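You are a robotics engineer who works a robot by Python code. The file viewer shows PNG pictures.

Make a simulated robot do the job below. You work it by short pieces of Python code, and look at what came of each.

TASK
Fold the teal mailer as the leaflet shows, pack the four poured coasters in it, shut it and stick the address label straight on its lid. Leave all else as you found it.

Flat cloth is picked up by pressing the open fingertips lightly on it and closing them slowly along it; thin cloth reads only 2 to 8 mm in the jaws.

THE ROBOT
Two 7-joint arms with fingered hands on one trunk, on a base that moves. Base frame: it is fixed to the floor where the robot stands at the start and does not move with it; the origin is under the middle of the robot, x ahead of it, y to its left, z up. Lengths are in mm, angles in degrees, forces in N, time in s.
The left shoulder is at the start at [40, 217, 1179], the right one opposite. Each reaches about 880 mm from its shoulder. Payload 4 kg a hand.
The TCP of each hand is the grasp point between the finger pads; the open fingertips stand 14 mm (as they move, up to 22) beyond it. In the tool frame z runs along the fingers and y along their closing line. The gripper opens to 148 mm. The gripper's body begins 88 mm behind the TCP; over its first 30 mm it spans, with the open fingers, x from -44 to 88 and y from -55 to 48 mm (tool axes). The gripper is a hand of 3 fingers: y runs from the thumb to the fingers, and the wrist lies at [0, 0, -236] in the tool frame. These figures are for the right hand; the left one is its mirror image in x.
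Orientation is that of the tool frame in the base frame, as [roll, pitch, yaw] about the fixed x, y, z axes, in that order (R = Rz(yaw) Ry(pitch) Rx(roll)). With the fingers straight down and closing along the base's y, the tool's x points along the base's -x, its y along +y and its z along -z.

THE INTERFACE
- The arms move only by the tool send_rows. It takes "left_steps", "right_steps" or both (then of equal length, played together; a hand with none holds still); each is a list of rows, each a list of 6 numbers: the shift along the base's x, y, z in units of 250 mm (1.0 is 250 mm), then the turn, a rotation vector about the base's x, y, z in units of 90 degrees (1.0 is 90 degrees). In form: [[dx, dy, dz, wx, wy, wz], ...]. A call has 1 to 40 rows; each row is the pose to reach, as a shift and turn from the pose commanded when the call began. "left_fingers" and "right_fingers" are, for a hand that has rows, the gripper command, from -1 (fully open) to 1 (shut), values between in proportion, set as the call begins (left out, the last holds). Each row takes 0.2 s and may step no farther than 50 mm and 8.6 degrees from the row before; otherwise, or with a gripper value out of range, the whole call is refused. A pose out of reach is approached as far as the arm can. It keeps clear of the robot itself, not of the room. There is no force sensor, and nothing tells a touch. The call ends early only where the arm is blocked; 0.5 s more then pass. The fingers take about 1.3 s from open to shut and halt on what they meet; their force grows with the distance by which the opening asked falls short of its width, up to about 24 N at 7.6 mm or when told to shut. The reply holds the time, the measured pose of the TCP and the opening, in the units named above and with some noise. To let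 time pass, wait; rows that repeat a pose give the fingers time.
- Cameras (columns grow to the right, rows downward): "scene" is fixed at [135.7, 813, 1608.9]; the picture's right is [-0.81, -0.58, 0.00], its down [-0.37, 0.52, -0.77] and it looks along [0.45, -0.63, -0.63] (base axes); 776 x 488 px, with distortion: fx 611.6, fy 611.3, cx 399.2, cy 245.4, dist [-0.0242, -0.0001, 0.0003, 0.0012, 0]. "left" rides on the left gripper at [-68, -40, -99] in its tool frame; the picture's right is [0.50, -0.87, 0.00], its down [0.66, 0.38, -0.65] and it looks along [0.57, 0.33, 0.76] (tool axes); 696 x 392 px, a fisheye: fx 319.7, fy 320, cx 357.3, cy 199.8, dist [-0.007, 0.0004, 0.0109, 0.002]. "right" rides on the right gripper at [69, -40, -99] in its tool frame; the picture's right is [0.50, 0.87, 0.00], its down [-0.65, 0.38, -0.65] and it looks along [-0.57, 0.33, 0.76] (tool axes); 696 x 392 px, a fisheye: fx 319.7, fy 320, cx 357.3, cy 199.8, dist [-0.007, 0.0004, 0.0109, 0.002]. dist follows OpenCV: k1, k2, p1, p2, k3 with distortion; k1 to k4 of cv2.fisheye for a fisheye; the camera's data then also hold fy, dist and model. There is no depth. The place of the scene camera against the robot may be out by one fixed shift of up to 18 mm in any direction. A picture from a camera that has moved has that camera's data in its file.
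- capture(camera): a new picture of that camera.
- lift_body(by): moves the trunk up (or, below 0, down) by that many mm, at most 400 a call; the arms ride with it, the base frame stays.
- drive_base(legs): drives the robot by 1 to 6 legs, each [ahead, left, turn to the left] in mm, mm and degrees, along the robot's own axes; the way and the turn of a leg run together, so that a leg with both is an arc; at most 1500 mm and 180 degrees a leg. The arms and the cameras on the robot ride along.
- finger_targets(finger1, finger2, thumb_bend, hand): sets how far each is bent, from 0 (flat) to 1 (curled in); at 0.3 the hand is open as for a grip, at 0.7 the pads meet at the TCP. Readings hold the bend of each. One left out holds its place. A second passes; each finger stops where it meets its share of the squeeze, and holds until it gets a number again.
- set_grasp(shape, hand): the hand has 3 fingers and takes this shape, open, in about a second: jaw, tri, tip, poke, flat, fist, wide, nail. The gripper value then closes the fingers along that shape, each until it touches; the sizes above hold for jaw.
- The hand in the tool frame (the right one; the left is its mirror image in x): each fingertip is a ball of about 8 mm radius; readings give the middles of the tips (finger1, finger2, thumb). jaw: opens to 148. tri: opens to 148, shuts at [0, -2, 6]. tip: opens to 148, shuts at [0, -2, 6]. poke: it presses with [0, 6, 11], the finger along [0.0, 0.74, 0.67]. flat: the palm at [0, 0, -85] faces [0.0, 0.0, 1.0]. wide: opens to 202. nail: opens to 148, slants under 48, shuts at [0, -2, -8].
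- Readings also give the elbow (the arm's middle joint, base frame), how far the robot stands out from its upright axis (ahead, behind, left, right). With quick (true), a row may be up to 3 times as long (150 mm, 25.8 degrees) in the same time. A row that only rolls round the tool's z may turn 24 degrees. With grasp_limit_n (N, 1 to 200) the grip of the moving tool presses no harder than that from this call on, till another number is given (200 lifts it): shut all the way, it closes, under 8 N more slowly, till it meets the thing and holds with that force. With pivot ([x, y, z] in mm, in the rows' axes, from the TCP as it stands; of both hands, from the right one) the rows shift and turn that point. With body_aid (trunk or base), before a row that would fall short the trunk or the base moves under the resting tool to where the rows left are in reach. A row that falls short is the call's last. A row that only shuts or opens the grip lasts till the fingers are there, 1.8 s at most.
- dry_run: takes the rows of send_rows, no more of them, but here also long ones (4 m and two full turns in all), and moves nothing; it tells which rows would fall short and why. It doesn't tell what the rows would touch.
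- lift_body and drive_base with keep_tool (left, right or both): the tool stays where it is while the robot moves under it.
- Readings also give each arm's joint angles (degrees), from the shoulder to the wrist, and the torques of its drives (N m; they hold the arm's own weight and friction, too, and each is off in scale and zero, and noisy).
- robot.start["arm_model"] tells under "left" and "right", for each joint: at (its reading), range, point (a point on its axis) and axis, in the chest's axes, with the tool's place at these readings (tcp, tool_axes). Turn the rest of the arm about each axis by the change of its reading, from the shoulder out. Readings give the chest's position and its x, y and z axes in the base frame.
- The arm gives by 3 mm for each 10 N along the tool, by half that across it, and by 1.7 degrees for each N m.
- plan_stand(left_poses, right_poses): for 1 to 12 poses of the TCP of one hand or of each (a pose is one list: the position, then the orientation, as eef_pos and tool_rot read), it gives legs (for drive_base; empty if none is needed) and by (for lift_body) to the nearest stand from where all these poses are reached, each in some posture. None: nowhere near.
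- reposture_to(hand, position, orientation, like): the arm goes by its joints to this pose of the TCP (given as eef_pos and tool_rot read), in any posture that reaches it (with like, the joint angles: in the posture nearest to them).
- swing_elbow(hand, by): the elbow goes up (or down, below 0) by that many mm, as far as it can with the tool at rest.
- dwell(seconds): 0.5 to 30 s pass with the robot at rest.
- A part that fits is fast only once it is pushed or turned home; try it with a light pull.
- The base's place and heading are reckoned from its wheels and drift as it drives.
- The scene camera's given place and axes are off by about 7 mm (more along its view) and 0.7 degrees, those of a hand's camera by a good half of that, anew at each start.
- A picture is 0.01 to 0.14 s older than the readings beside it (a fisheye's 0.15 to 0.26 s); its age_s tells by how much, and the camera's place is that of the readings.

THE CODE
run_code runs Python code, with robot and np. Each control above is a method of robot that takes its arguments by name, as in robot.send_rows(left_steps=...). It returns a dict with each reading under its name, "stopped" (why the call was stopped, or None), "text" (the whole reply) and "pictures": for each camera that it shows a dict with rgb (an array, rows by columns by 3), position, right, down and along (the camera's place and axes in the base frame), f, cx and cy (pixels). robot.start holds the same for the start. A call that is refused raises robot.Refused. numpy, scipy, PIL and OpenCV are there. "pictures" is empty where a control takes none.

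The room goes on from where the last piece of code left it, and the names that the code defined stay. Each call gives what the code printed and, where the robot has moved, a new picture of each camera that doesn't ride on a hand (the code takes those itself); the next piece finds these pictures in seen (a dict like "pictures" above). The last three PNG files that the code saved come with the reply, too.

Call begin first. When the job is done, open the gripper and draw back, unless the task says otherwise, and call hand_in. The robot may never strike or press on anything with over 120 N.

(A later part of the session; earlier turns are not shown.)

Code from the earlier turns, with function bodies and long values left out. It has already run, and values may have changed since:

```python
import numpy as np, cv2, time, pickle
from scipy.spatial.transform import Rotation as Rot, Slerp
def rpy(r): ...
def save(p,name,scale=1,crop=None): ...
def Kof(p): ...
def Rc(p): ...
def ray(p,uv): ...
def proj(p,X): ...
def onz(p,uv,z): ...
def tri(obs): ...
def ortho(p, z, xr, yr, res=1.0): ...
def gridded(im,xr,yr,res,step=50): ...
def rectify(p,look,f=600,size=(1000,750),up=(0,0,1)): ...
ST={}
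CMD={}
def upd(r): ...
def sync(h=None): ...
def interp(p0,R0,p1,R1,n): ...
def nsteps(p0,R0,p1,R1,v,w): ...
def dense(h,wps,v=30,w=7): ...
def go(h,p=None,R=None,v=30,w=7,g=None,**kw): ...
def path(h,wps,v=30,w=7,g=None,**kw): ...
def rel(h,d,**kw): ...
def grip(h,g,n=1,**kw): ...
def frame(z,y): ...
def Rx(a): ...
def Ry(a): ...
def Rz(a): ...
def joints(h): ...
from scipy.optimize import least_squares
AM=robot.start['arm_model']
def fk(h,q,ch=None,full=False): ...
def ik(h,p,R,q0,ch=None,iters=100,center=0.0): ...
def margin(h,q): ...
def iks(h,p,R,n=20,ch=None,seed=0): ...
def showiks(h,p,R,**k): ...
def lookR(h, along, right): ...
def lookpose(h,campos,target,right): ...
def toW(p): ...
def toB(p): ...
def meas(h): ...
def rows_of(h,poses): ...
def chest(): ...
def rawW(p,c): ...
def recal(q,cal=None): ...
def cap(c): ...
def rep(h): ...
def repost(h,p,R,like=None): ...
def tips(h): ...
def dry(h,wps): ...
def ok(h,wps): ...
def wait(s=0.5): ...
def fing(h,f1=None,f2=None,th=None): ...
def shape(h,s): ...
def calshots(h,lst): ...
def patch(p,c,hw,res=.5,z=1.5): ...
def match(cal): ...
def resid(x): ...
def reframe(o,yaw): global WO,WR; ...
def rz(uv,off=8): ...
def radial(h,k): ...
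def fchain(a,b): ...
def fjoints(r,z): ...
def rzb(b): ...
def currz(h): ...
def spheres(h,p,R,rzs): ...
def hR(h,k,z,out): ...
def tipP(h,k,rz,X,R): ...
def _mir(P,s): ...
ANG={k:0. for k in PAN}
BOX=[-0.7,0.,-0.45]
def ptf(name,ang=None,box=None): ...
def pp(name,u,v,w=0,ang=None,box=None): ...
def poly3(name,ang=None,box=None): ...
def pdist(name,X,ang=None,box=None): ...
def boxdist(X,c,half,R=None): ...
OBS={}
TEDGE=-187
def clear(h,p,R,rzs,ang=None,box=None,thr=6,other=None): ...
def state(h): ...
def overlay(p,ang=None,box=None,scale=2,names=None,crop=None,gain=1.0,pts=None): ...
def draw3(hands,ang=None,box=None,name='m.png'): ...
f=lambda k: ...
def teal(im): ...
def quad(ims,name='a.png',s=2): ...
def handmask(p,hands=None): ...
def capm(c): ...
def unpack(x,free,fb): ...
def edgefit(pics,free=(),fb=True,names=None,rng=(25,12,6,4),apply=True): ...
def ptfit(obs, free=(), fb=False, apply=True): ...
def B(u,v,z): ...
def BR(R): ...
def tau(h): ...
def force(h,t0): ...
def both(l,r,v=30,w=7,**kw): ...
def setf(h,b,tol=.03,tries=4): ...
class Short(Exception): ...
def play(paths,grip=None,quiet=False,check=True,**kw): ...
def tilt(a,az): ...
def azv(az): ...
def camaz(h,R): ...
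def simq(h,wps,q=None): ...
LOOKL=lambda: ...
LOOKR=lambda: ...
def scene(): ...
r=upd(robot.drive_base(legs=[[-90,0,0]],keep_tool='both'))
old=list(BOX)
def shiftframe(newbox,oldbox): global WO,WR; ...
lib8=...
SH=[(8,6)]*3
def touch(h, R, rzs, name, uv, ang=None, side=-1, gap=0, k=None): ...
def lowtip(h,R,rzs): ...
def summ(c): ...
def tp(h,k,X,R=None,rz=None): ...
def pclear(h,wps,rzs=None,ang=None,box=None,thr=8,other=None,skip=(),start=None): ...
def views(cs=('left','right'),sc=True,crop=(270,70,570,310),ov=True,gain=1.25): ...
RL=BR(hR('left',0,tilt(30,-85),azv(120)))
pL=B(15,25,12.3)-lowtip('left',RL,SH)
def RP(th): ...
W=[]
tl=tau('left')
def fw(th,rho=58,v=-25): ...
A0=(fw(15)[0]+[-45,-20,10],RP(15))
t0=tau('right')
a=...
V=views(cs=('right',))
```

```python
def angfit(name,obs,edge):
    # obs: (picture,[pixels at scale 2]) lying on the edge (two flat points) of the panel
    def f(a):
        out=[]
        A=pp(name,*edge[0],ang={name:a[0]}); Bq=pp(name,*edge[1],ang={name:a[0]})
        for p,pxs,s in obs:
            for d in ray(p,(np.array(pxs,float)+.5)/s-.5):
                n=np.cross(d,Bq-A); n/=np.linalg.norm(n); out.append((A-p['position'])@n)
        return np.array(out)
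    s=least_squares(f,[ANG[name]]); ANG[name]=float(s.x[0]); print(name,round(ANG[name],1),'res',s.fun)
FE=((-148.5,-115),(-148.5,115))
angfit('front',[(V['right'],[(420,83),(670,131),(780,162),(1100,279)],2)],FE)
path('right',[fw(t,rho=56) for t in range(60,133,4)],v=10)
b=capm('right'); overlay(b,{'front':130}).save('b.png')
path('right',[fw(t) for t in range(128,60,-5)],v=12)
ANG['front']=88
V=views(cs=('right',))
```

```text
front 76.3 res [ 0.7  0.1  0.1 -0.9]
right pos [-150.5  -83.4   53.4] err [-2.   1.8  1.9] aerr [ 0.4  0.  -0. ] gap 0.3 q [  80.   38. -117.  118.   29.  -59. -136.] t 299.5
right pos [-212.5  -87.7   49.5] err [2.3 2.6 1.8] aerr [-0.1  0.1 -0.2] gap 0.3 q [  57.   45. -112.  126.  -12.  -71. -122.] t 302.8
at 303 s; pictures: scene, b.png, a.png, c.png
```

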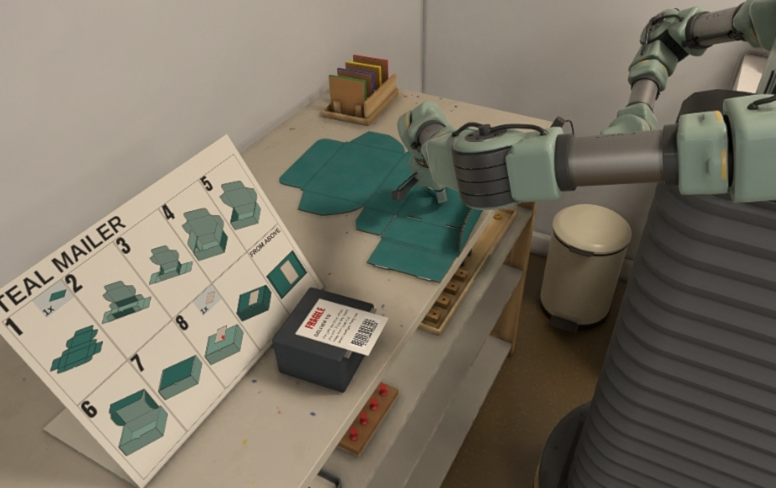

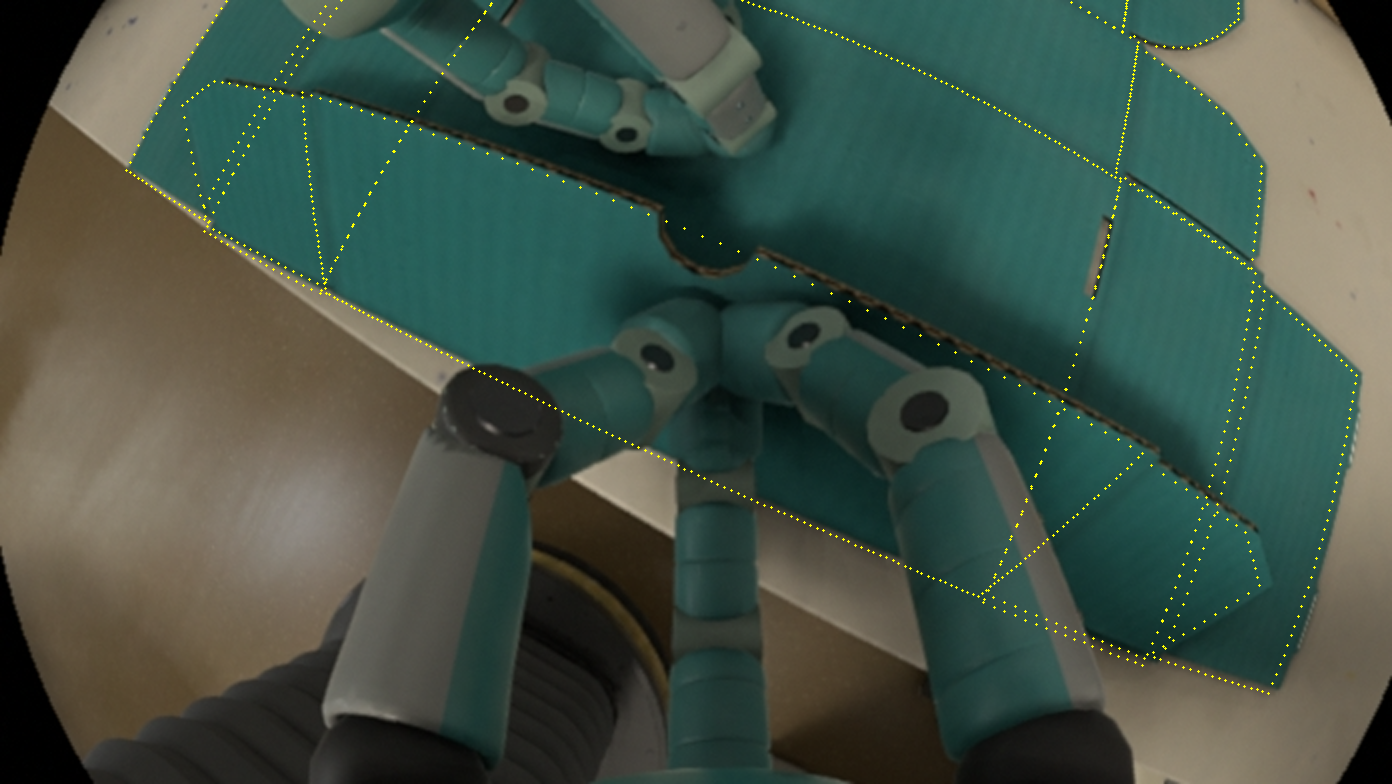

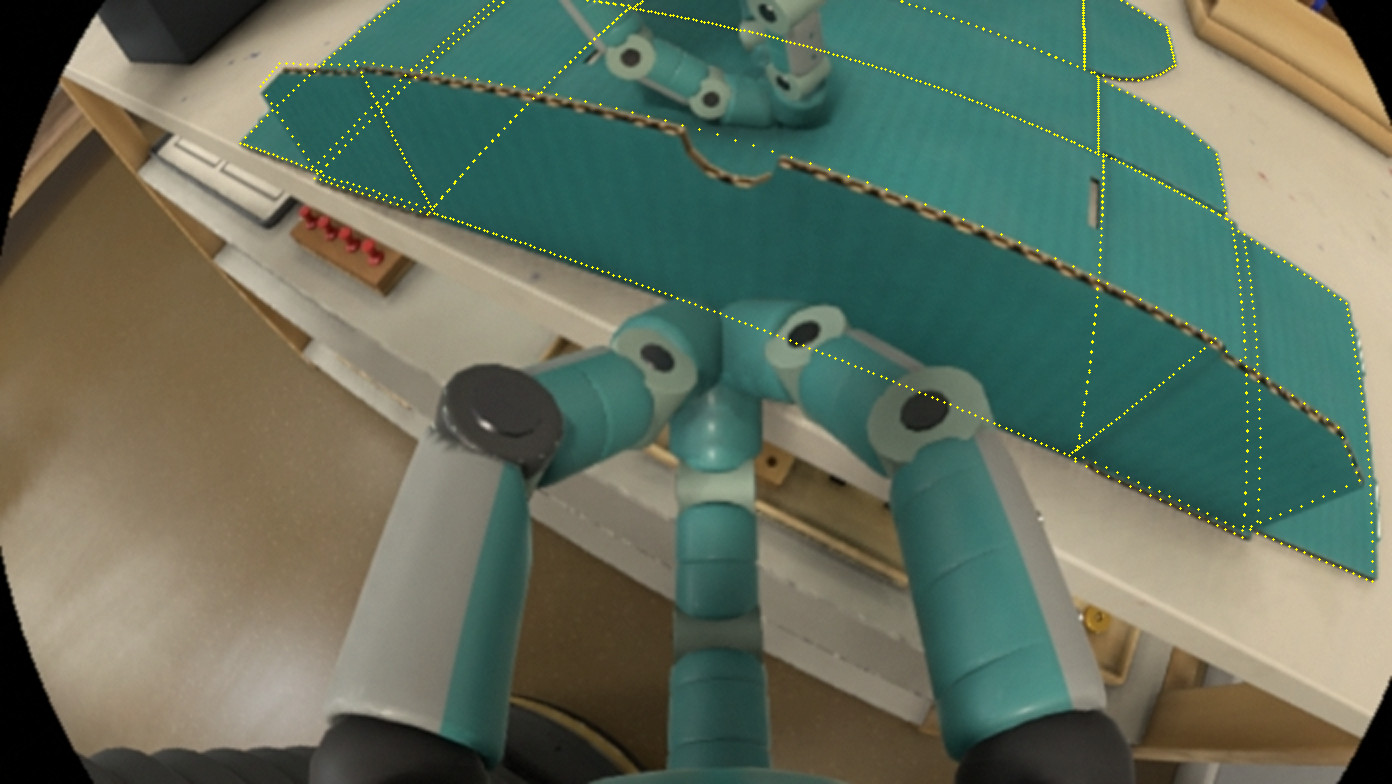

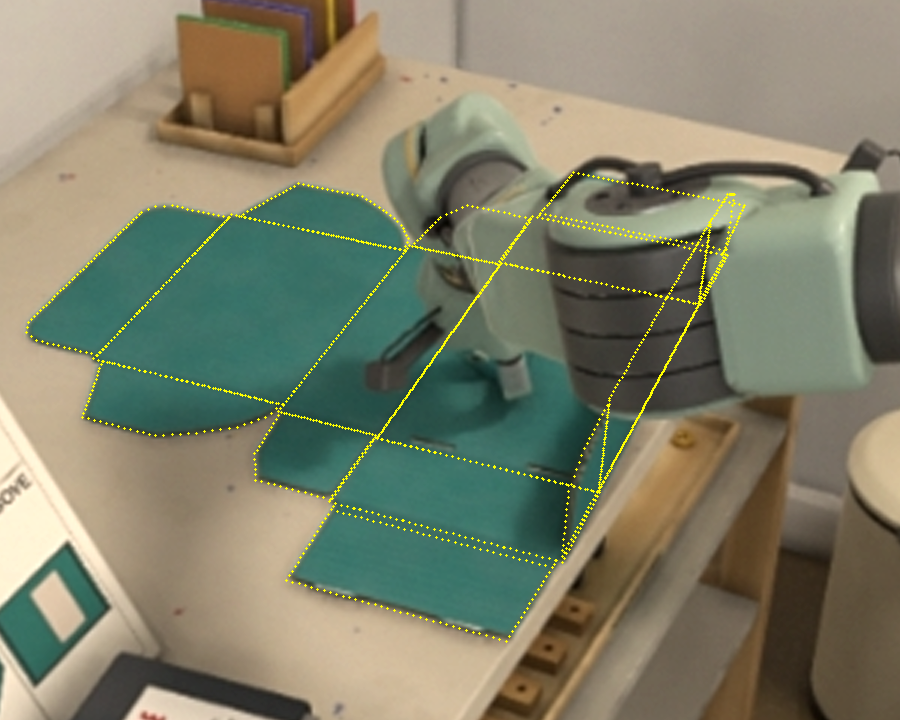

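```python
both([(CMD['left'][0]+[0,0,100],None),LOOKL()],[(CMD['right'][0]+[-20,-20,110],None),LOOKR()],grip={'left':-1,'right':-1})
wait(1.5)
FLAT=['sideL','inL','sideR','inR','beL','beR','lid','dustL','dustR','tuck']
a=capm('left'); b=capm('right'); edgefit([a,b],names=FLAT); old=list(BOX)
overlay(a).save('a.png')
r=upd(robot.drive_base(legs=[[130,-50,0]],keep_tool='both')); print(r['stopped'],ST['robot x, y, heading']); rep('left'); rep('right'); sync()
a2=capm('left'); b2=capm('right'); edgefit([a2,b2],names=FLAT); shiftframe(list(BOX),old); print(chest()[0])
overlay(capm('right')).save('b.png')
```

```text
Traceback (most recent call last):
  File "code56", line 2, in <module>
    both([(CMD['left'][0]+[0,0,100],None),LOOKL()],[(CMD['right'][0]+[-20,-20,110],None),LOOKR()],grip={'left':-1,'right':-1})
    ~~~~^^^^^^^^^^^^^^^^^^^^^^^^^^^^^^^^^^^^^^^^^^^^^^^^^^^^^^^^^^^^^^^^^^^^^^^^^^^^^^^^^^^^^^^^^^^^^^^^^^^^^^^^^^^^^^^^^^^^^^
Short: right hand would fall short: row 4 (row 4: joint 4 at its end (1 is at the shoulder); short by 4.0 mm and 0.0 degrees; another posture of the arm reaches the last pose; with body_aid the robot looks for a place from which the rows are in reach)
left fingertips at the last pose, as now bent (base frame): [[645.0, 69.0, 1121.0], [644.0, 60.0, 1119.0], [650.0, 63.0, 1127.0]]
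right fingertips at the last pose, as now bent (base frame): [[719.0, -271.0, 1120.0], [713.0, -263.0, 1120.0], [722.0, -263.0, 1125.0]]
at 303 s; pictures: scene
```

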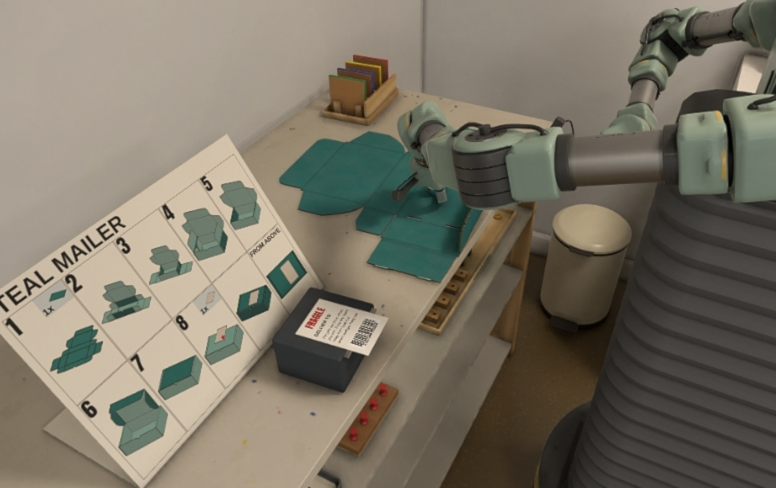

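```python
LOOKL=lambda: lookpose('left',B(50,230,380),B(10,30,0),[.25,-1,0]); LOOKR=lambda: lookpose('right',B(50,-230,380),B(10,-30,0),[-.25,-1,0])
both([(CMD['left'][0]+[0,0,100],None),LOOKL()],[(CMD['right'][0]+[0,-20,55],BR(hR('right',1,tilt(45,25),[0,0,-1]))),(B(-60,-100,160),None),LOOKR()])
both([CMD['left']]*1,[CMD['right']],grip={'left':-1,'right':-1},quiet=True); wait(1.5)
FLAT=['sideL','inL','sideR','inR','beL','beR','lid','dustL','dustR','tuck']
a=capm('left'); b=capm('right'); edgefit([a,b],names=FLAT); old=list(BOX)
overlay(a).save('a.png')
r=upd(robot.drive_base(legs=[[130,-50,0]],keep_tool='both')); print(r['stopped'],ST['robot x, y, heading']); rep('left'); rep('right'); sync()
a2=capm('left'); b2=capm('right'); edgefit([a2,b2],names=FLAT); shiftframe(list(BOX),old); print(chest()[0])
overlay(capm('right')).save('b.png')
```

```text
left pos [-65.  115.3 267.2] err [ 0.6 -0.9 -0.1] aerr [ 0.2 -0.1  0.3] gap 0.1 q [ 106.   36. -104.  108.   86.  -71. -112.] t 307.3
right pos [ -37.9 -226.3  266.8] err [ 2.1  1.8 -0.1] aerr [-0.2  0.  -0.1] gap 0.3 q [ 113.   45. -116.   97.  102.  -59. -143.] t 307.3
fit box [-94.3 -62.2   4.5] {} n 256 med 0.74
None [217.5, -152.3, 7.7]
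left pos [-64.  115.6 266.1] err [ 1.6 -0.5 -1.2] aerr [ 0.2 -0.1  0.3] gap 148.1 q [ 112.   50. -107.  138.   85.  -80.  -95.] t 314.0
right pos [ -37.7 -226.2  268.3] err [2.3 1.9 1.4] aerr [-0.2  0.  -0.1] gap 146.7 q [ 123.   48. -120.  128.   90.  -65. -110.] t 314.0
fit box [-92.7 -63.9   4.8] {} n 266 med 0.52
[-538.4  -39.9  409.2]
at 314 s; pictures: scene, a.png, b.png
```

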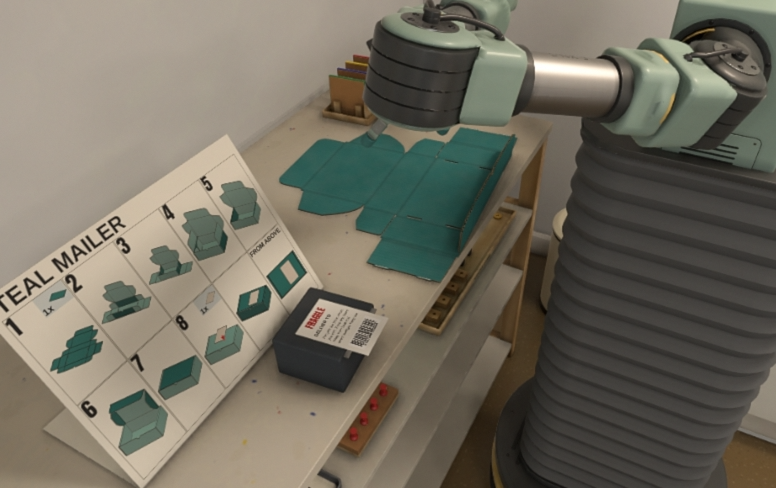

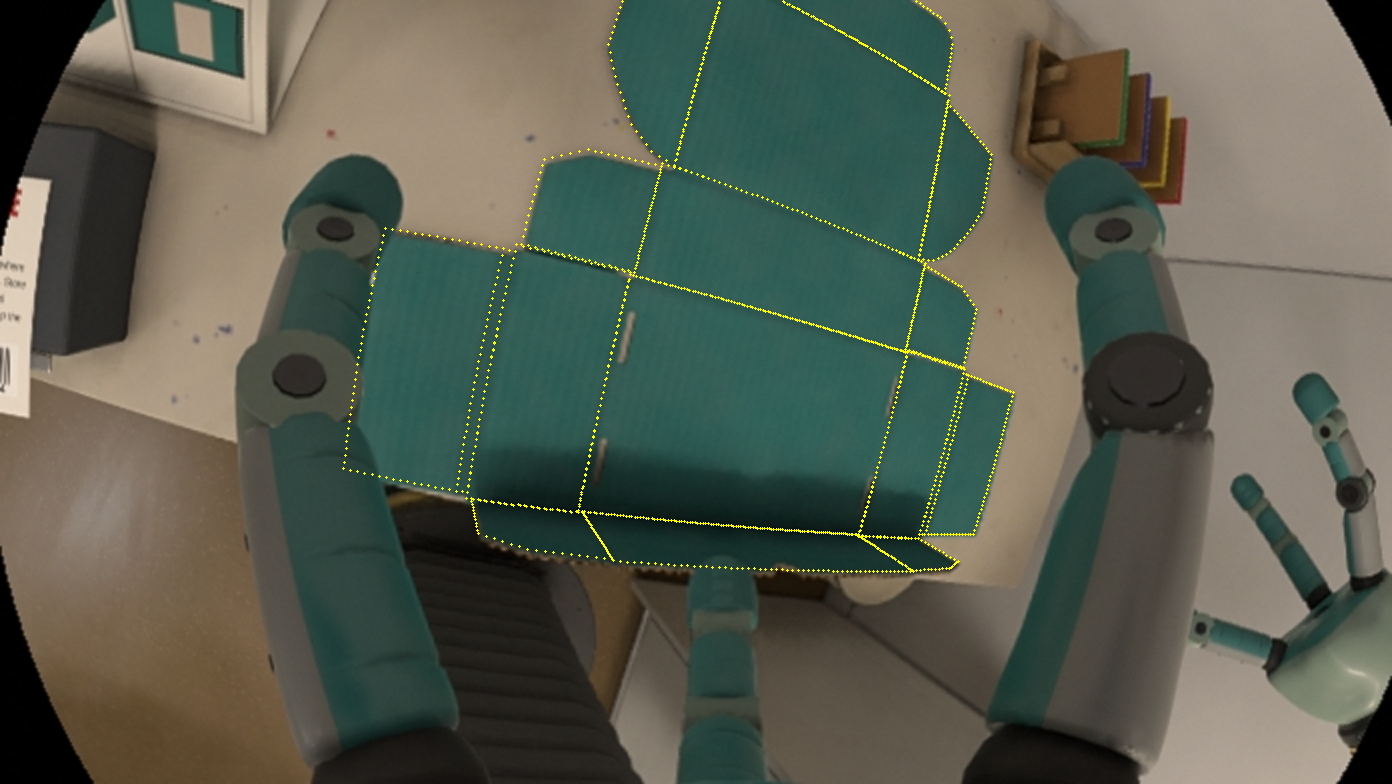

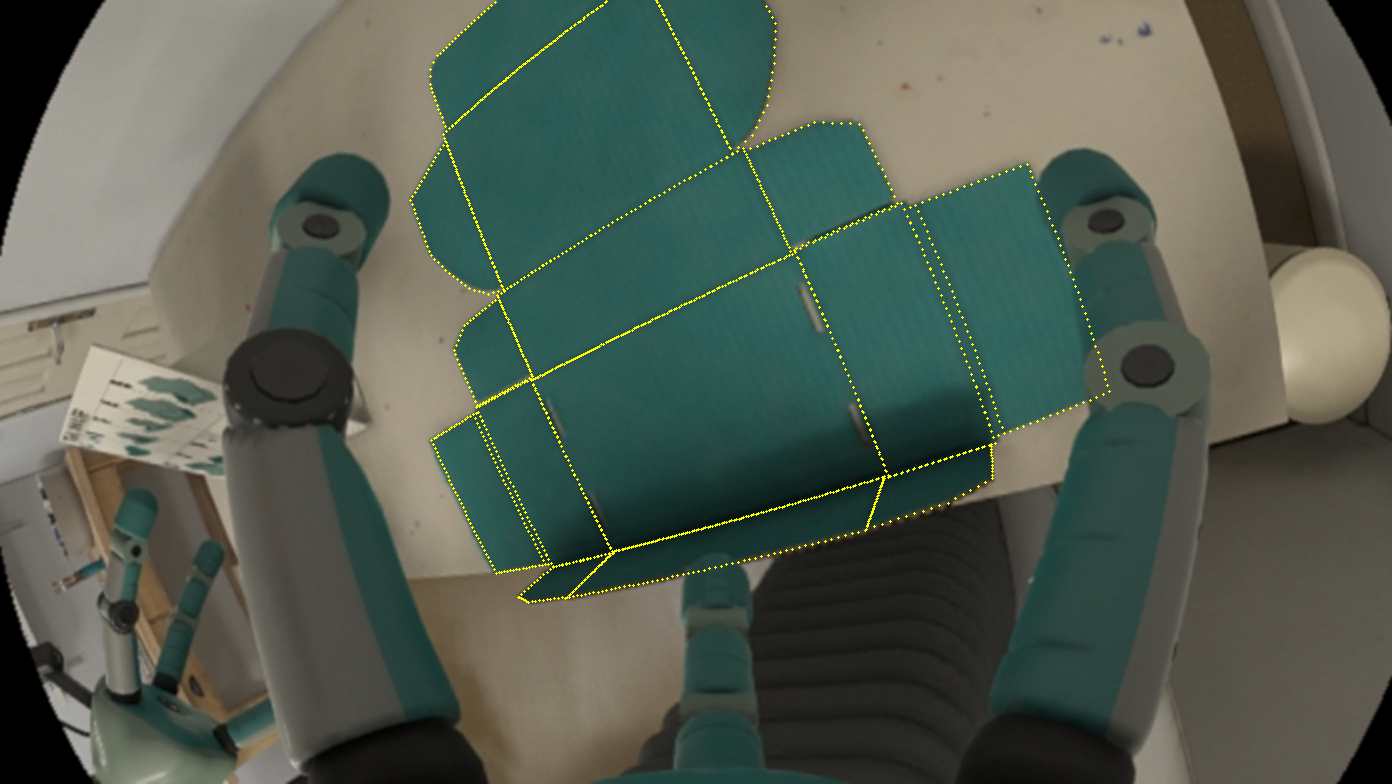

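```python
ANG['front']=87
def hookrz(k,b=.7,o=.05): 
    r=[rzb(o)]*3; r[k]=rzb(b); return r
def bw(th,k,R0,lid=0,uv=(166,-92),w=-9.6,follow=1.0):
    ang={'back':th,'lid':lid}; X=pp('lid',uv[0],uv[1],w,ang)
    R=Rz(BOX[2])*Ry(-th*follow)*R0
    return tipP('right',k,rzb(.7),X,R),R
for k in range(3):
    R0=hR('right',k,tilt(52,90),[0,0,-1])
    W=[bw(t,k,R0) for t in (12,30,50,70,90)]
    print(k,[summ(clear('right',p,R,hookrz(k),{'back':t},thr=6)) for (p,R),t in zip(W,(12,30,50,70,90))])
    W=[(W[0][0]+[0,-90,60],W[0][1]),(W[0][0]+[0,-80,0],W[0][1])]+W
    print(dry('right',W)); print(simq('right',W))
```

```text
0 [{'lid': (0.6, 'f0_tip'), 'dustR': (-3.6, 'f0_1'), 'table': (1.0, 'f0_2')}, {'lid': (0.6, 'f0_tip'), 'dustR': (-3.6, 'f0_1')}, {'lid': (0.6, 'f0_tip'), 'dustR': (-3.6, 'f0_1')}, {'floor': (5.3, 'f1_tip'), 'lid': (0.6, 'f0_tip'), 'dustR': (-3.6, 'f0_1')}, {'floor': (-8.0, 'f1_2'), 'lid': (0.6, 'f0_tip'), 'dustR': (-3.6, 'f0_1'), 'table': (-8.0, 'f1_tip')}]
right hand would fall short: row 1, 2, 3, 4, 5, 6, 7 (row 1: joint 7 at its end (1 is at the shoulder); short by 8.0 mm and 2.0 degrees; another posture of the arm reaches the last pose; with body_aid the robot looks for a place from which the rows are in reach)
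end [  25.   -4.   24.  115.  123. -154. -171.  149.] min [  83. -154. -171.] max [ 120.  123.  -43. -126.  149.]
1 [{'lid': (0.6, 'f1_tip'), 'dustR': (-3.6, 'f1_1'), 'table': (1.0, 'f1_2')}, {'lid': (0.6, 'f1_tip'), 'dustR': (-3.6, 'f1_1')}, {'lid': (0.6, 'f1_tip'), 'dustR': (-3.6, 'f1_1')}, {'floor': (5.3, 'f2_tip'), 'lid': (0.6, 'f1_tip'), 'dustR': (-3.6, 'f1_1')}, {'floor': (-8.0, 'f2_2'), 'lid': (0.6, 'f1_tip'), 'dustR': (-3.6, 'f1_1'), 'table': (-8.0, 'f2_tip')}]
right hand would fall short: row 1, 2, 3, 4, 5, 6, 7 (row 1: joint 3, 7 at its end (1 is at the shoulder); short by 113.0 mm and 61.0 degrees; another posture of the arm reaches the last pose; with body_aid the robot looks for a place from which the rows are in reach)
end [  56.   48. -100.   93. -112.  -38. -137.    0.] min [-113.  -59. -168.] max [ 127.   81.   80. -118.   50.]
2 [{'lid': (0.6, 'f2_tip'), 'dustR': (-3.6, 'f2_1'), 'table': (1.0, 'f2_2')}, {'lid': (0.6, 'f2_tip'), 'dustR': (-3.6, 'f2_1')}, {'lid': (0.6, 'f2_tip'), 'dustR': (-3.6, 'f2_1')}, {'floor': (5.3, 'f0_tip'), 'lid': (0.6, 'f2_tip'), 'sideR': (6.0, 'cam'), 'stripR': (3.6, 'cam'), 'inR': (3.0, 'cam'), 'dustR': (-3.6, 'f2_1')}, {'floor': (-8.0, 'f0_2'), 'lid': (0.6, 'f2_tip'), 'sideR': (-2.5, 'cam'), 'stripR': (-6.0, 'cam'), 'inR': (-7.0, 'cam'), 'dustR': (-3.6, 'f2_1'), 'table': (-8.0, 'f0_tip')}]
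every row is in reach
end [  14.   31.  -25.   93.  130.  -40. -165.    0.] min [  96.  -84. -165.] max [122. 161. -24. -85.   0.]
at 314 s; pictures: scene
```

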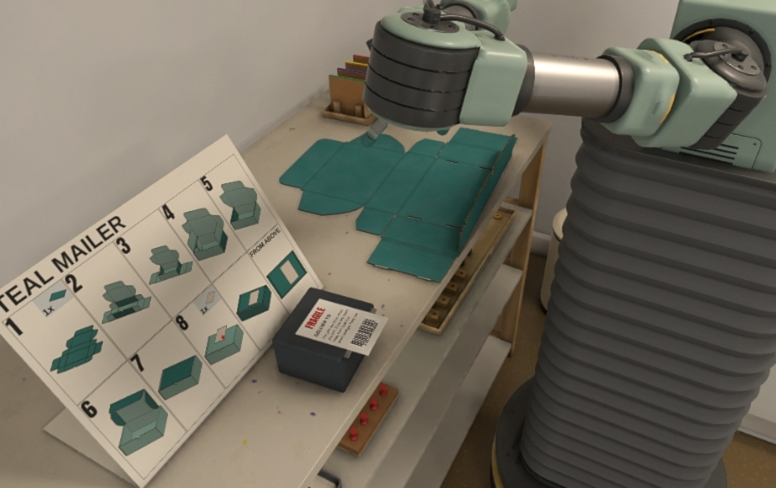

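```python
lib9 = r'''
def armsph(h,q):
    _,_,pts,_=fk(h,q,None,True); e=pts[3]; w=pts[5]; s=pts[1]
    X=[e+(w-e)*t for t in np.linspace(0,1,6)]+[s+(e-s)*t for t in (.4,.7)]
    return np.array(X),np.array([85,62,50,50,55,55,55,60.])
def armclear(h,q):
    X,r=armsph(h,q); d={'table':(boxdist(X,[TEDGE+300,200,-15],np.array([300,640,15]))-r).min()}
    for n,(c,half,Ro) in OBS.items(): d[n]=(boxdist(X,c,np.array(half),Ro)-r).min()
    k=min(d,key=d.get); return d[k],k
def track(h,poses,q):
    Q=[]; E=0
    for p,R in poses:
        q2,e=ik(h,p,R,q,None,30); 
        if np.abs(q2-q).max()>45: e=max(e,50)
        q=q2; Q.append(q); E=max(E,e)
        if E>5: break
    return np.array(Q),E
def postures(h,wps,n=14,show=4):
    poses=[wps[0]]
    for (a,Ra),(b,Rb) in zip(wps,wps[1:]): poses+=interp(np.array(a),Ra,np.array(b),Rb,nsteps(np.array(a),Ra,np.array(b),Rb,40,10))
    res=[]; rg=np.array(AM[h]['range']); rs=np.random.RandomState(1); seen_=[]
    for i in range(n):
        q0=np.array([90,35,-105,100,0,0,0.])+np.r_[rs.randn(3)*[15,10,15],0,rs.uniform(-140,140),rs.choice([-1,1])*rs.uniform(30,120),rs.uniform(-150,150)]
        q,e=ik(h,*poses[0],np.clip(q0,rg[:,0]+2,rg[:,1]-2),None,60,center=4)
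        if e>2 or any(np.abs(q-o).max()<25 for o in seen_): continue
        seen_.append(q); Q,E=track(h,poses,q)
        if E>5: continue
        res.append((min(margin(h,x) for x in Q),Q[0],Q[-1],min(armclear(h,x) for x in Q)))
    res.sort(key=lambda r:-min(r[0],r[3][0]/2))
    for m,a,b,c in res[:show]: print('  m%.0f'%m,a.round(0),'->',b.round(0),'arm %.0f %s'%c)
    return res
OBS['counter']=([-880,-900,-400],[325,470,440],None); OBS['counterstuff']=([-900,-950,150],[300,330,130],None)
'''
open('lib9.py','w').write(lib9); exec(lib9)
print(toW([245,-520,900]))
def hookrz(k,b=.7,o=.33): 
    r=[rzb(o)]*3; r[k]=rzb(b); return r
def bw(th,k,lid=0,uv=(166,-90),w=-9.6):
    ang={'back':th,'lid':lid}; X=pp('lid',uv[0],uv[1],w,ang)
    R=Rz(BOX[2])*Ry(-th)*hR('right',k,tilt(48,np.interp(th,[15,90],[90,110])),[0,0,-1])
    return tipP('right',k,rzb(.7),X,R),R
for k in range(3):
    TH=(12,30,50,70,92)
    W=[bw(t,k) for t in TH]
    print(k,[summ(clear('right',p,R,hookrz(k),{'back':t},thr=6)) for (p,R),t in zip(W,TH)])
    W=[(W[0][0]+[0,-90,60],W[0][1]),(W[0][0]+[0,-80,0],W[0][1])]+W
    postures('right',W)
```

```text
[-574.1 -408.8   41. ]
0 [{'lid': (0.3, 'f0_2'), 'dustR': (-7.1, 'f0_1'), 'table': (2.5, 'f0_2')}, {'lid': (0.3, 'f0_2'), 'dustR': (-8.8, 'f0_1')}, {'lid': (0.3, 'f0_2'), 'dustR': (-9.0, 'f0_1')}, {'lid': (0.3, 'f0_2'), 'dustR': (-9.0, 'f0_1')}, {'lid': (0.3, 'f0_2'), 'dustR': (-9.0, 'f0_1')}]
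  m37 [ 73.  36. -91.  51. -63.  74. -66.] -> [  66.   51. -110.  106.  -69.  -26.  -76.] arm 91 table
  m30 [  83.   34. -117.   51.  -36.   67.  -74.] -> [ 49.  52. -84. 106. -63. -10. -98.] arm 91 table
  m10 [ 68.  35. -76.  51. 148. -79. 162.] -> [ 32.  49. -61. 107.  59.  -7. 131.] arm 91 table
1 [{'lid': (0.3, 'f1_2'), 'dustR': (-7.1, 'f1_1'), 'table': (2.5, 'f1_2')}, {'lid': (0.3, 'f1_2'), 'dustR': (-8.8, 'f1_1')}, {'lid': (0.3, 'f1_2'), 'dustR': (-9.0, 'f1_1')}, {'lid': (0.3, 'f1_2'), 'dustR': (-9.0, 'f1_1')}, {'front': (4.2, 'cam'), 'lid': (0.3, 'f1_2'), 'feR': (5.9, 'cam'), 'dustR': (-9.0, 'f1_1')}]
  m22 [ 64.  34. -67.  51. 142. -83.  45.] -> [ 29.  47. -55. 107.  69. -11.   1.] arm 91 table
  m2 [  78.   35. -105.   51.  -48.   70.  170.] -> [ 48.  52. -84. 107. -62. -10. 141.] arm 91 table
2 [{'lid': (0.3, 'f2_2'), 'dustR': (-7.1, 'f2_1'), 'table': (2.5, 'f2_2')}, {'lid': (0.3, 'f2_2'), 'dustR': (-8.8, 'f2_1')}, {'lid': (0.3, 'f2_2'), 'dustR': (-9.0, 'f2_1')}, {'lid': (0.3, 'f2_2'), 'dustR': (-9.0, 'f2_1')}, {'lid': (0.3, 'f2_2'), 'dustR': (-9.0, 'f2_1')}]
  m37 [ 76.  35. -99.  51. -55.  71.  52.] -> [  66.   51. -109.  107.  -69.  -25.   43.] arm 91 table
  m31 [ 59.  32. -53.  51. 133. -91. -69.] -> [  18.   40.  -37.  107.   82.  -26. -132.] arm 91 table
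at 314 s; pictures: none, as the robot has not moved
```

```python
OBS['counter']=([-900,-880,-400],[326,470,440],None)
def bw(th,k=2,lid=0,uv=(166,-90),w=-9.6):
    ang={'back':th,'lid':lid}; X=pp('lid',uv[0],uv[1],w,ang)
    R=Rz(BOX[2])*Ry(-max(th,8))*hR('right',k,tilt(54,np.interp(th,[15,90],[90,108])),[0,0,-1])
    return tipP('right',k,rzb(.7),X,R),R
p12,R12=bw(10)
pre=p12+Rz(BOX[2]).apply([0,-95,4])
hi=pre+[-70,10,230]
print(pre,summ(clear('right',pre,R12,hookrz(2),thr=25)))
r=postures('right',[(hi,R12),(pre,R12)])
```

```text
[  84.3 -233.9   22.3] {'beR': (22.7, 'f2_tip'), 'table': (1.1, 'f2_2')}
at 314 s; pictures: none, as the robot has not moved
```

```python
pre=pre+[0,0,3]
for d in ([-70,10,230],[-120,0,150],[-100,30,180]):
    print(d); showiks('right',pre+d,R12,n=8); r=postures('right',[(pre+d,R12),(pre,R12)],n=20)
```

```text
[-70, 10, 230]
[ 74.  49. -66.  80. -80.  86.  79.] m 64 elb [-253. -515.  350.]
[-120, 0, 150]
[-100, 30, 180]
[ 64.  50. -60.  89. -83.  79.  84.] m 55 elb [-272. -522.  311.]
at 314 s; pictures: none, as the robot has not moved
```

```python
lib10 = r'''
def ik(h,p,R,q0,ch=None,iters=100,center=0.0):
    rg=np.array(AM[h]['range']); q=np.array(q0,float); Rm=R.as_matrix(); p=np.array(p,float)
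    ch=ch if ch is not None else chest(); lo,hi=rg[:,0]+1,rg[:,1]-1
    for it in range(iters):
        pp_,RR,pts,axs=fk(h,q,ch,True)
        e=np.r_[(p-pp_),200*Rot.from_matrix(Rm@RR.T).as_rotvec()]; en=np.linalg.norm(e)
        if en<0.3: break
        J=np.r_[np.cross(axs,pp_-pts).T,200*axs.T]; free=np.ones(7,bool)
        for k in range(3):
            Jf=J*free; dq=np.degrees(Jf.T@np.linalg.solve(Jf@Jf.T+(5+min(en,100)**2*.3)*np.eye(6),e))
            bad=(((q+dq<lo)&(dq<0))|((q+dq>hi)&(dq>0)))&free&((q-lo<.5)|(hi-q<.5))
            if not bad.any(): break
            free&=~bad
        m=np.abs(dq).max()
        if m>15: dq*=15/m
        q=np.clip(q+dq,lo,hi)
    return q,en
def seeds(h,p,R,n=10):
    rs=np.random.RandomState(1); out=[]
    for arm in ([90,35,-105,100],[60,40,-60,100]):
        for j6 in (-70,70):
            for j5 in (-90,0,90):
                best=None
                for j7 in (-110,0,110):
                    q0=np.array(arm+[j5,j6,j7],float); e=Rot.from_matrix(R.as_matrix()@fk(h,q0)[1].T).magnitude()
                    if best is None or e<best[0]: best=(e,q0)
                q,e=ik(h,p,R,best[1],None,50)
                if e<1 and not any(np.abs(q-o).max()<25 for o in out): out.append(q)
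    return out
def postures(h,wps,show=4):
    poses=[wps[0]]
    for (a,Ra),(b,Rb) in zip(wps,wps[1:]): poses+=interp(np.array(a),Ra,np.array(b),Rb,nsteps(np.array(a),Ra,np.array(b),Rb,40,10))
    res=[]; S=seeds(h,*poses[0])
    for q in S:
        Q,E=track(h,poses,q)
        if E>5: continue
        res.append((min(margin(h,x) for x in Q),Q[0],Q[-1],min(armclear(h,x) for x in Q)))
    res.sort(key=lambda r:-min(r[0],r[3][0]/2))
    if not res: print('  none; seeds',len(S))
    for m,a,b,c in res[:show]: print('  m%.0f'%m,a.round(0),'->',b.round(0),'arm %.0f %s'%c)
    return res
'''
open('lib10.py','w').write(lib10); exec(lib10)
t=time.time()
r=postures('right',[(pre+[-70,10,230],R12),(pre,R12)]+[bw(t) for t in (10,40,70,92)]); print(time.time()-t)
```

```text
none; seeds 6
0.482130765914917
at 314 s; pictures: none, as the robot has not moved
```

```python
r=upd(robot.lift_body(by=-100,keep_tool='both')); print(r['stopped']); rep('left'); rep('right'); sync()
hi=pre+[-70,10,230]
r=postures('right',[(hi,R12),(pre,R12)]+[bw(t) for t in (10,40,70,92)])
RG=BR(hR('left',2,tilt(0,0),azv(0)))
G=pp('front',-76.3-42,12,0)+[0,0,6]
r2=postures('left',[(G+[0,0,90],RG),(G,RG),(G+[10,0,110],RG)])
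print(dry('left',[(G+[0,0,90],RG),(G,RG),(G+[10,0,110],RG)]))
```

```text
None
left pos [-64.4 116.8 267.4] err [ 0.2 -0.3  1.3] aerr [-0. -0. -0.] gap 148.1 q [ 126.   50. -103.  131.  106.  -82. -104.] t 316.1
right pos [ -39.4 -223.2  269.2] err [0.7 1.6 0.9] aerr [ 0.  0. -0.] gap 146.7 q [ 135.   47. -117.  122.  112.  -70. -121.] t 316.1
  m31 [ 82.  46. -60.  78. -85.  98.  84.] -> [  36.   51.  -49.  113. -104.   26.   48.] arm 86 rack
  m31 [ 97.  50. -87.  78. -64.  85.  79.] -> [  59.   57.  -81.  113. -106.    5.   68.] arm 86 rack
  m16 [ 121.   44. -131.   78.  -29.   74.   62.] -> [ 66.  57. -91. 113. -38.  -2.   7.] arm 86 rack
  m11 [  79.   45.  -54.   78.  153. -101.  -34.] -> [  25.   41.  -28.  113.   91.  -45. -119.] arm 64 table
  m29 [  97.   12.  -85.  114. -119.  113.   70.] -> [  99.   12.  -85.  111. -117.  114.   67.] arm 171 printer
  m29 [ 112.   11. -103.  114.  -98.   88.   77.] -> [ 115.   11. -103.  111.  -96.   89.   73.] arm 230 leaflet
  m26 [ 100.   12.  -89.  114.  135. -108.  -39.] -> [ 102.   12.  -88.  111.  138. -109.  -41.] arm 174 printer
  m23 [ 125.    7. -117.  114.  136.  -69.  -65.] -> [ 126.    7. -117.  111.  140.  -72.  -68.] arm 231 table
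every row is in reach
at 316 s; pictures: scene
```

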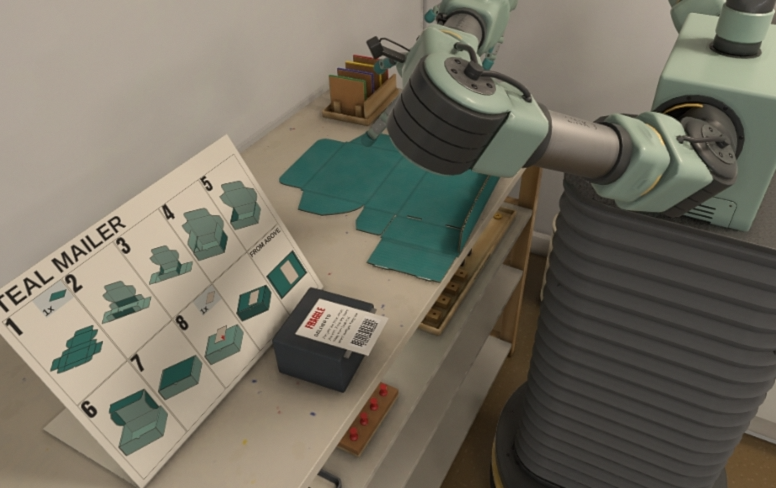

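```python
repost('right',hi,R12,like=[90,48,-75,78,-75,90,82])
setf('right',(.33,.33,.7))
print(dry('right',[(pre,R12)]+[bw(t) for t in (10,40,70,92)]))
go('right',pre+[0,0,25],v=20)
go('left',G+[0,0,90],RG,g=0.15); grip('left',0.15,n=3)
print(summ(clear('left',G,RG,currz('left'),thr=20)))
go('left',G,v=15)
V=views()
```

```text
right pos [  13.5 -224.7  255.7] err [-0.8 -0.8  0.4] aerr [0.3 0.3 0.1] gap 146.6 q [ 90.  49. -73.  79. -74.  91.  83.] t 321.5
right fingers [76.1  5.6 75.6  5.6  8.3  6. ]
every row is in reach
right pos [  84.1 -234.    50.6] err [-0.2 -0.1  0.3] aerr [0.3 0.2 0.1] gap 65.9 q [ 73.  35. -76.  47. -74.  90.  53.] t 325.7
left pos [-173.5  -57.7  138.4] err [-0.  -1.2 -1.8] aerr [ 0.2  0.1 -0.2] gap 62.6 q [ 121.    9. -111.  115.  134.  -76.  -58.] t 328.0
left pos [-173.1  -57.9  138.1] err [ 0.3 -1.5 -2.1] aerr [ 0.2  0.1 -0.2] gap 62.6 q [ 121.    9. -111.  115.  134.  -76.  -59.] t 328.7
{'front': (10.4, 'f1_tip')}
left pos [-172.9  -57.2   50.2] err [ 0.5 -0.8 -0. ] aerr [ 0.2  0.1 -0.2] gap 62.6 q [ 111.    6. -118.  116.  119.  -70.  -54.] t 330.4
at 330 s; pictures: scene, a.png, b.png, c.png
```

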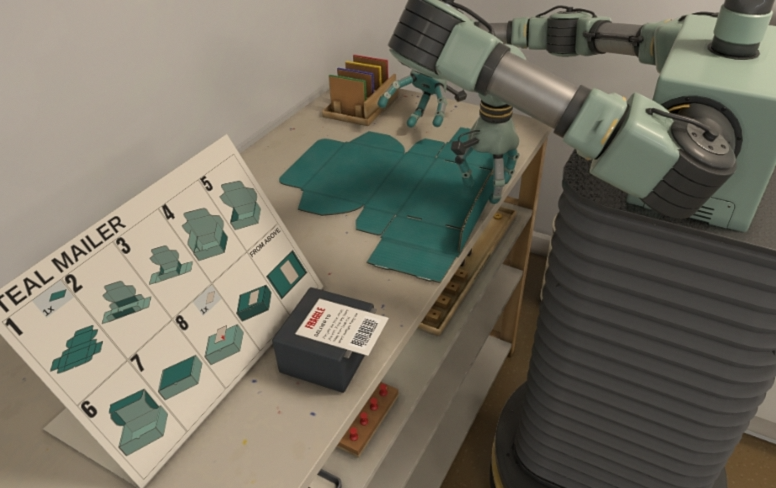

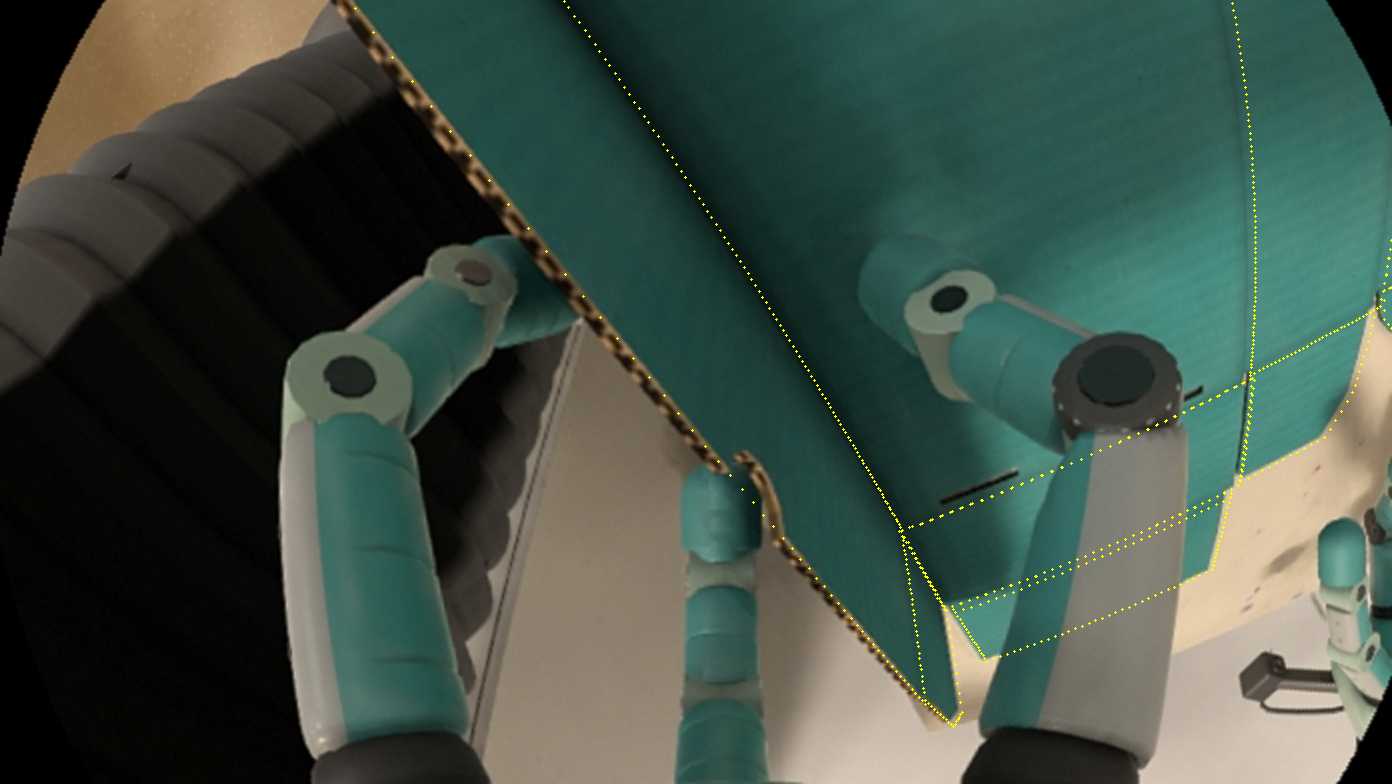

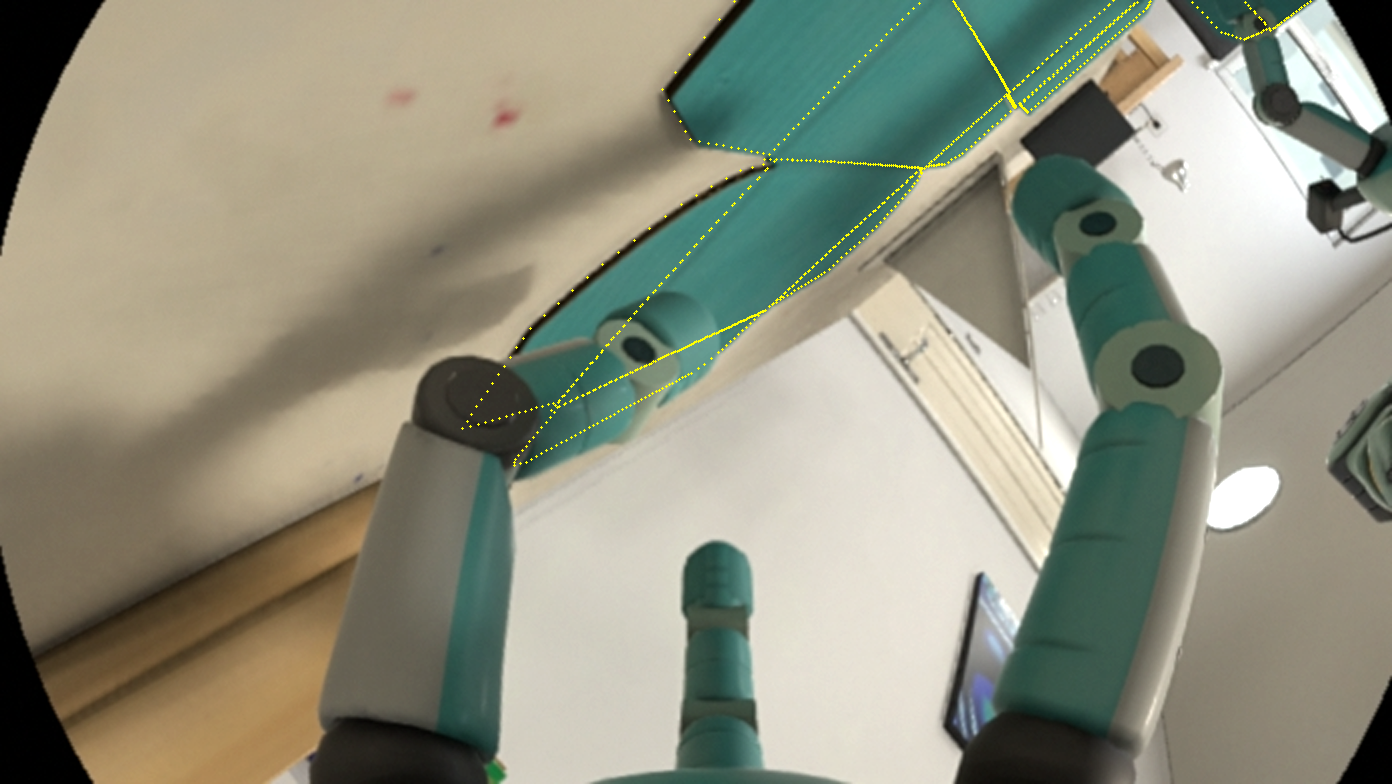

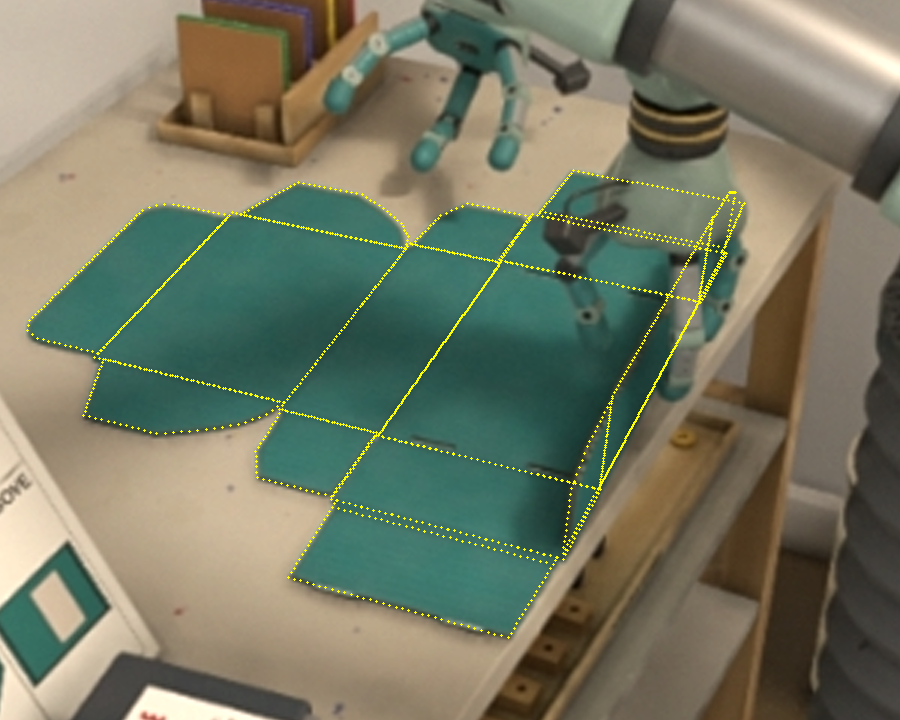

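```python
grip('left',1,n=8,grasp_limit_n=14); print(currz('left'))
path('left',[(G+[3,0,30],RG),(G+[15,1,100],Rz(BOX[2])*Ry(10)*Rz(-BOX[2])*RG)],v=8)
go('right',pre,v=10)
V=views()
```

```text
left pos [-173.1  -57.3   50.1] err [ 0.4 -0.9 -0.1] aerr [ 0.2  0.  -0.2] gap 2.9 q [ 111.    6. -118.  116.  118.  -69.  -54.] t 334.2
[(7.249599999999999, 5.3), (7.9192, 3.9), (9.2, 6.3)]
left pos [-159.3  -55.6  149.6] err [-0.8 -0.2 -0.6] aerr [-0.2 -0.3 -0.1] gap 2.9 q [ 118.   10. -111.  104.  148.  -83.  -70.] t 337.3
right pos [  84.3 -235.2   25.8] err [-0.1 -1.3  0.5] aerr [0.3 0.2 0.1] gap 68.1 q [ 71.  34. -76.  45. -74.  90.  51.] t 339.4
at 339 s; pictures: scene, a.png, b.png, c.png
```

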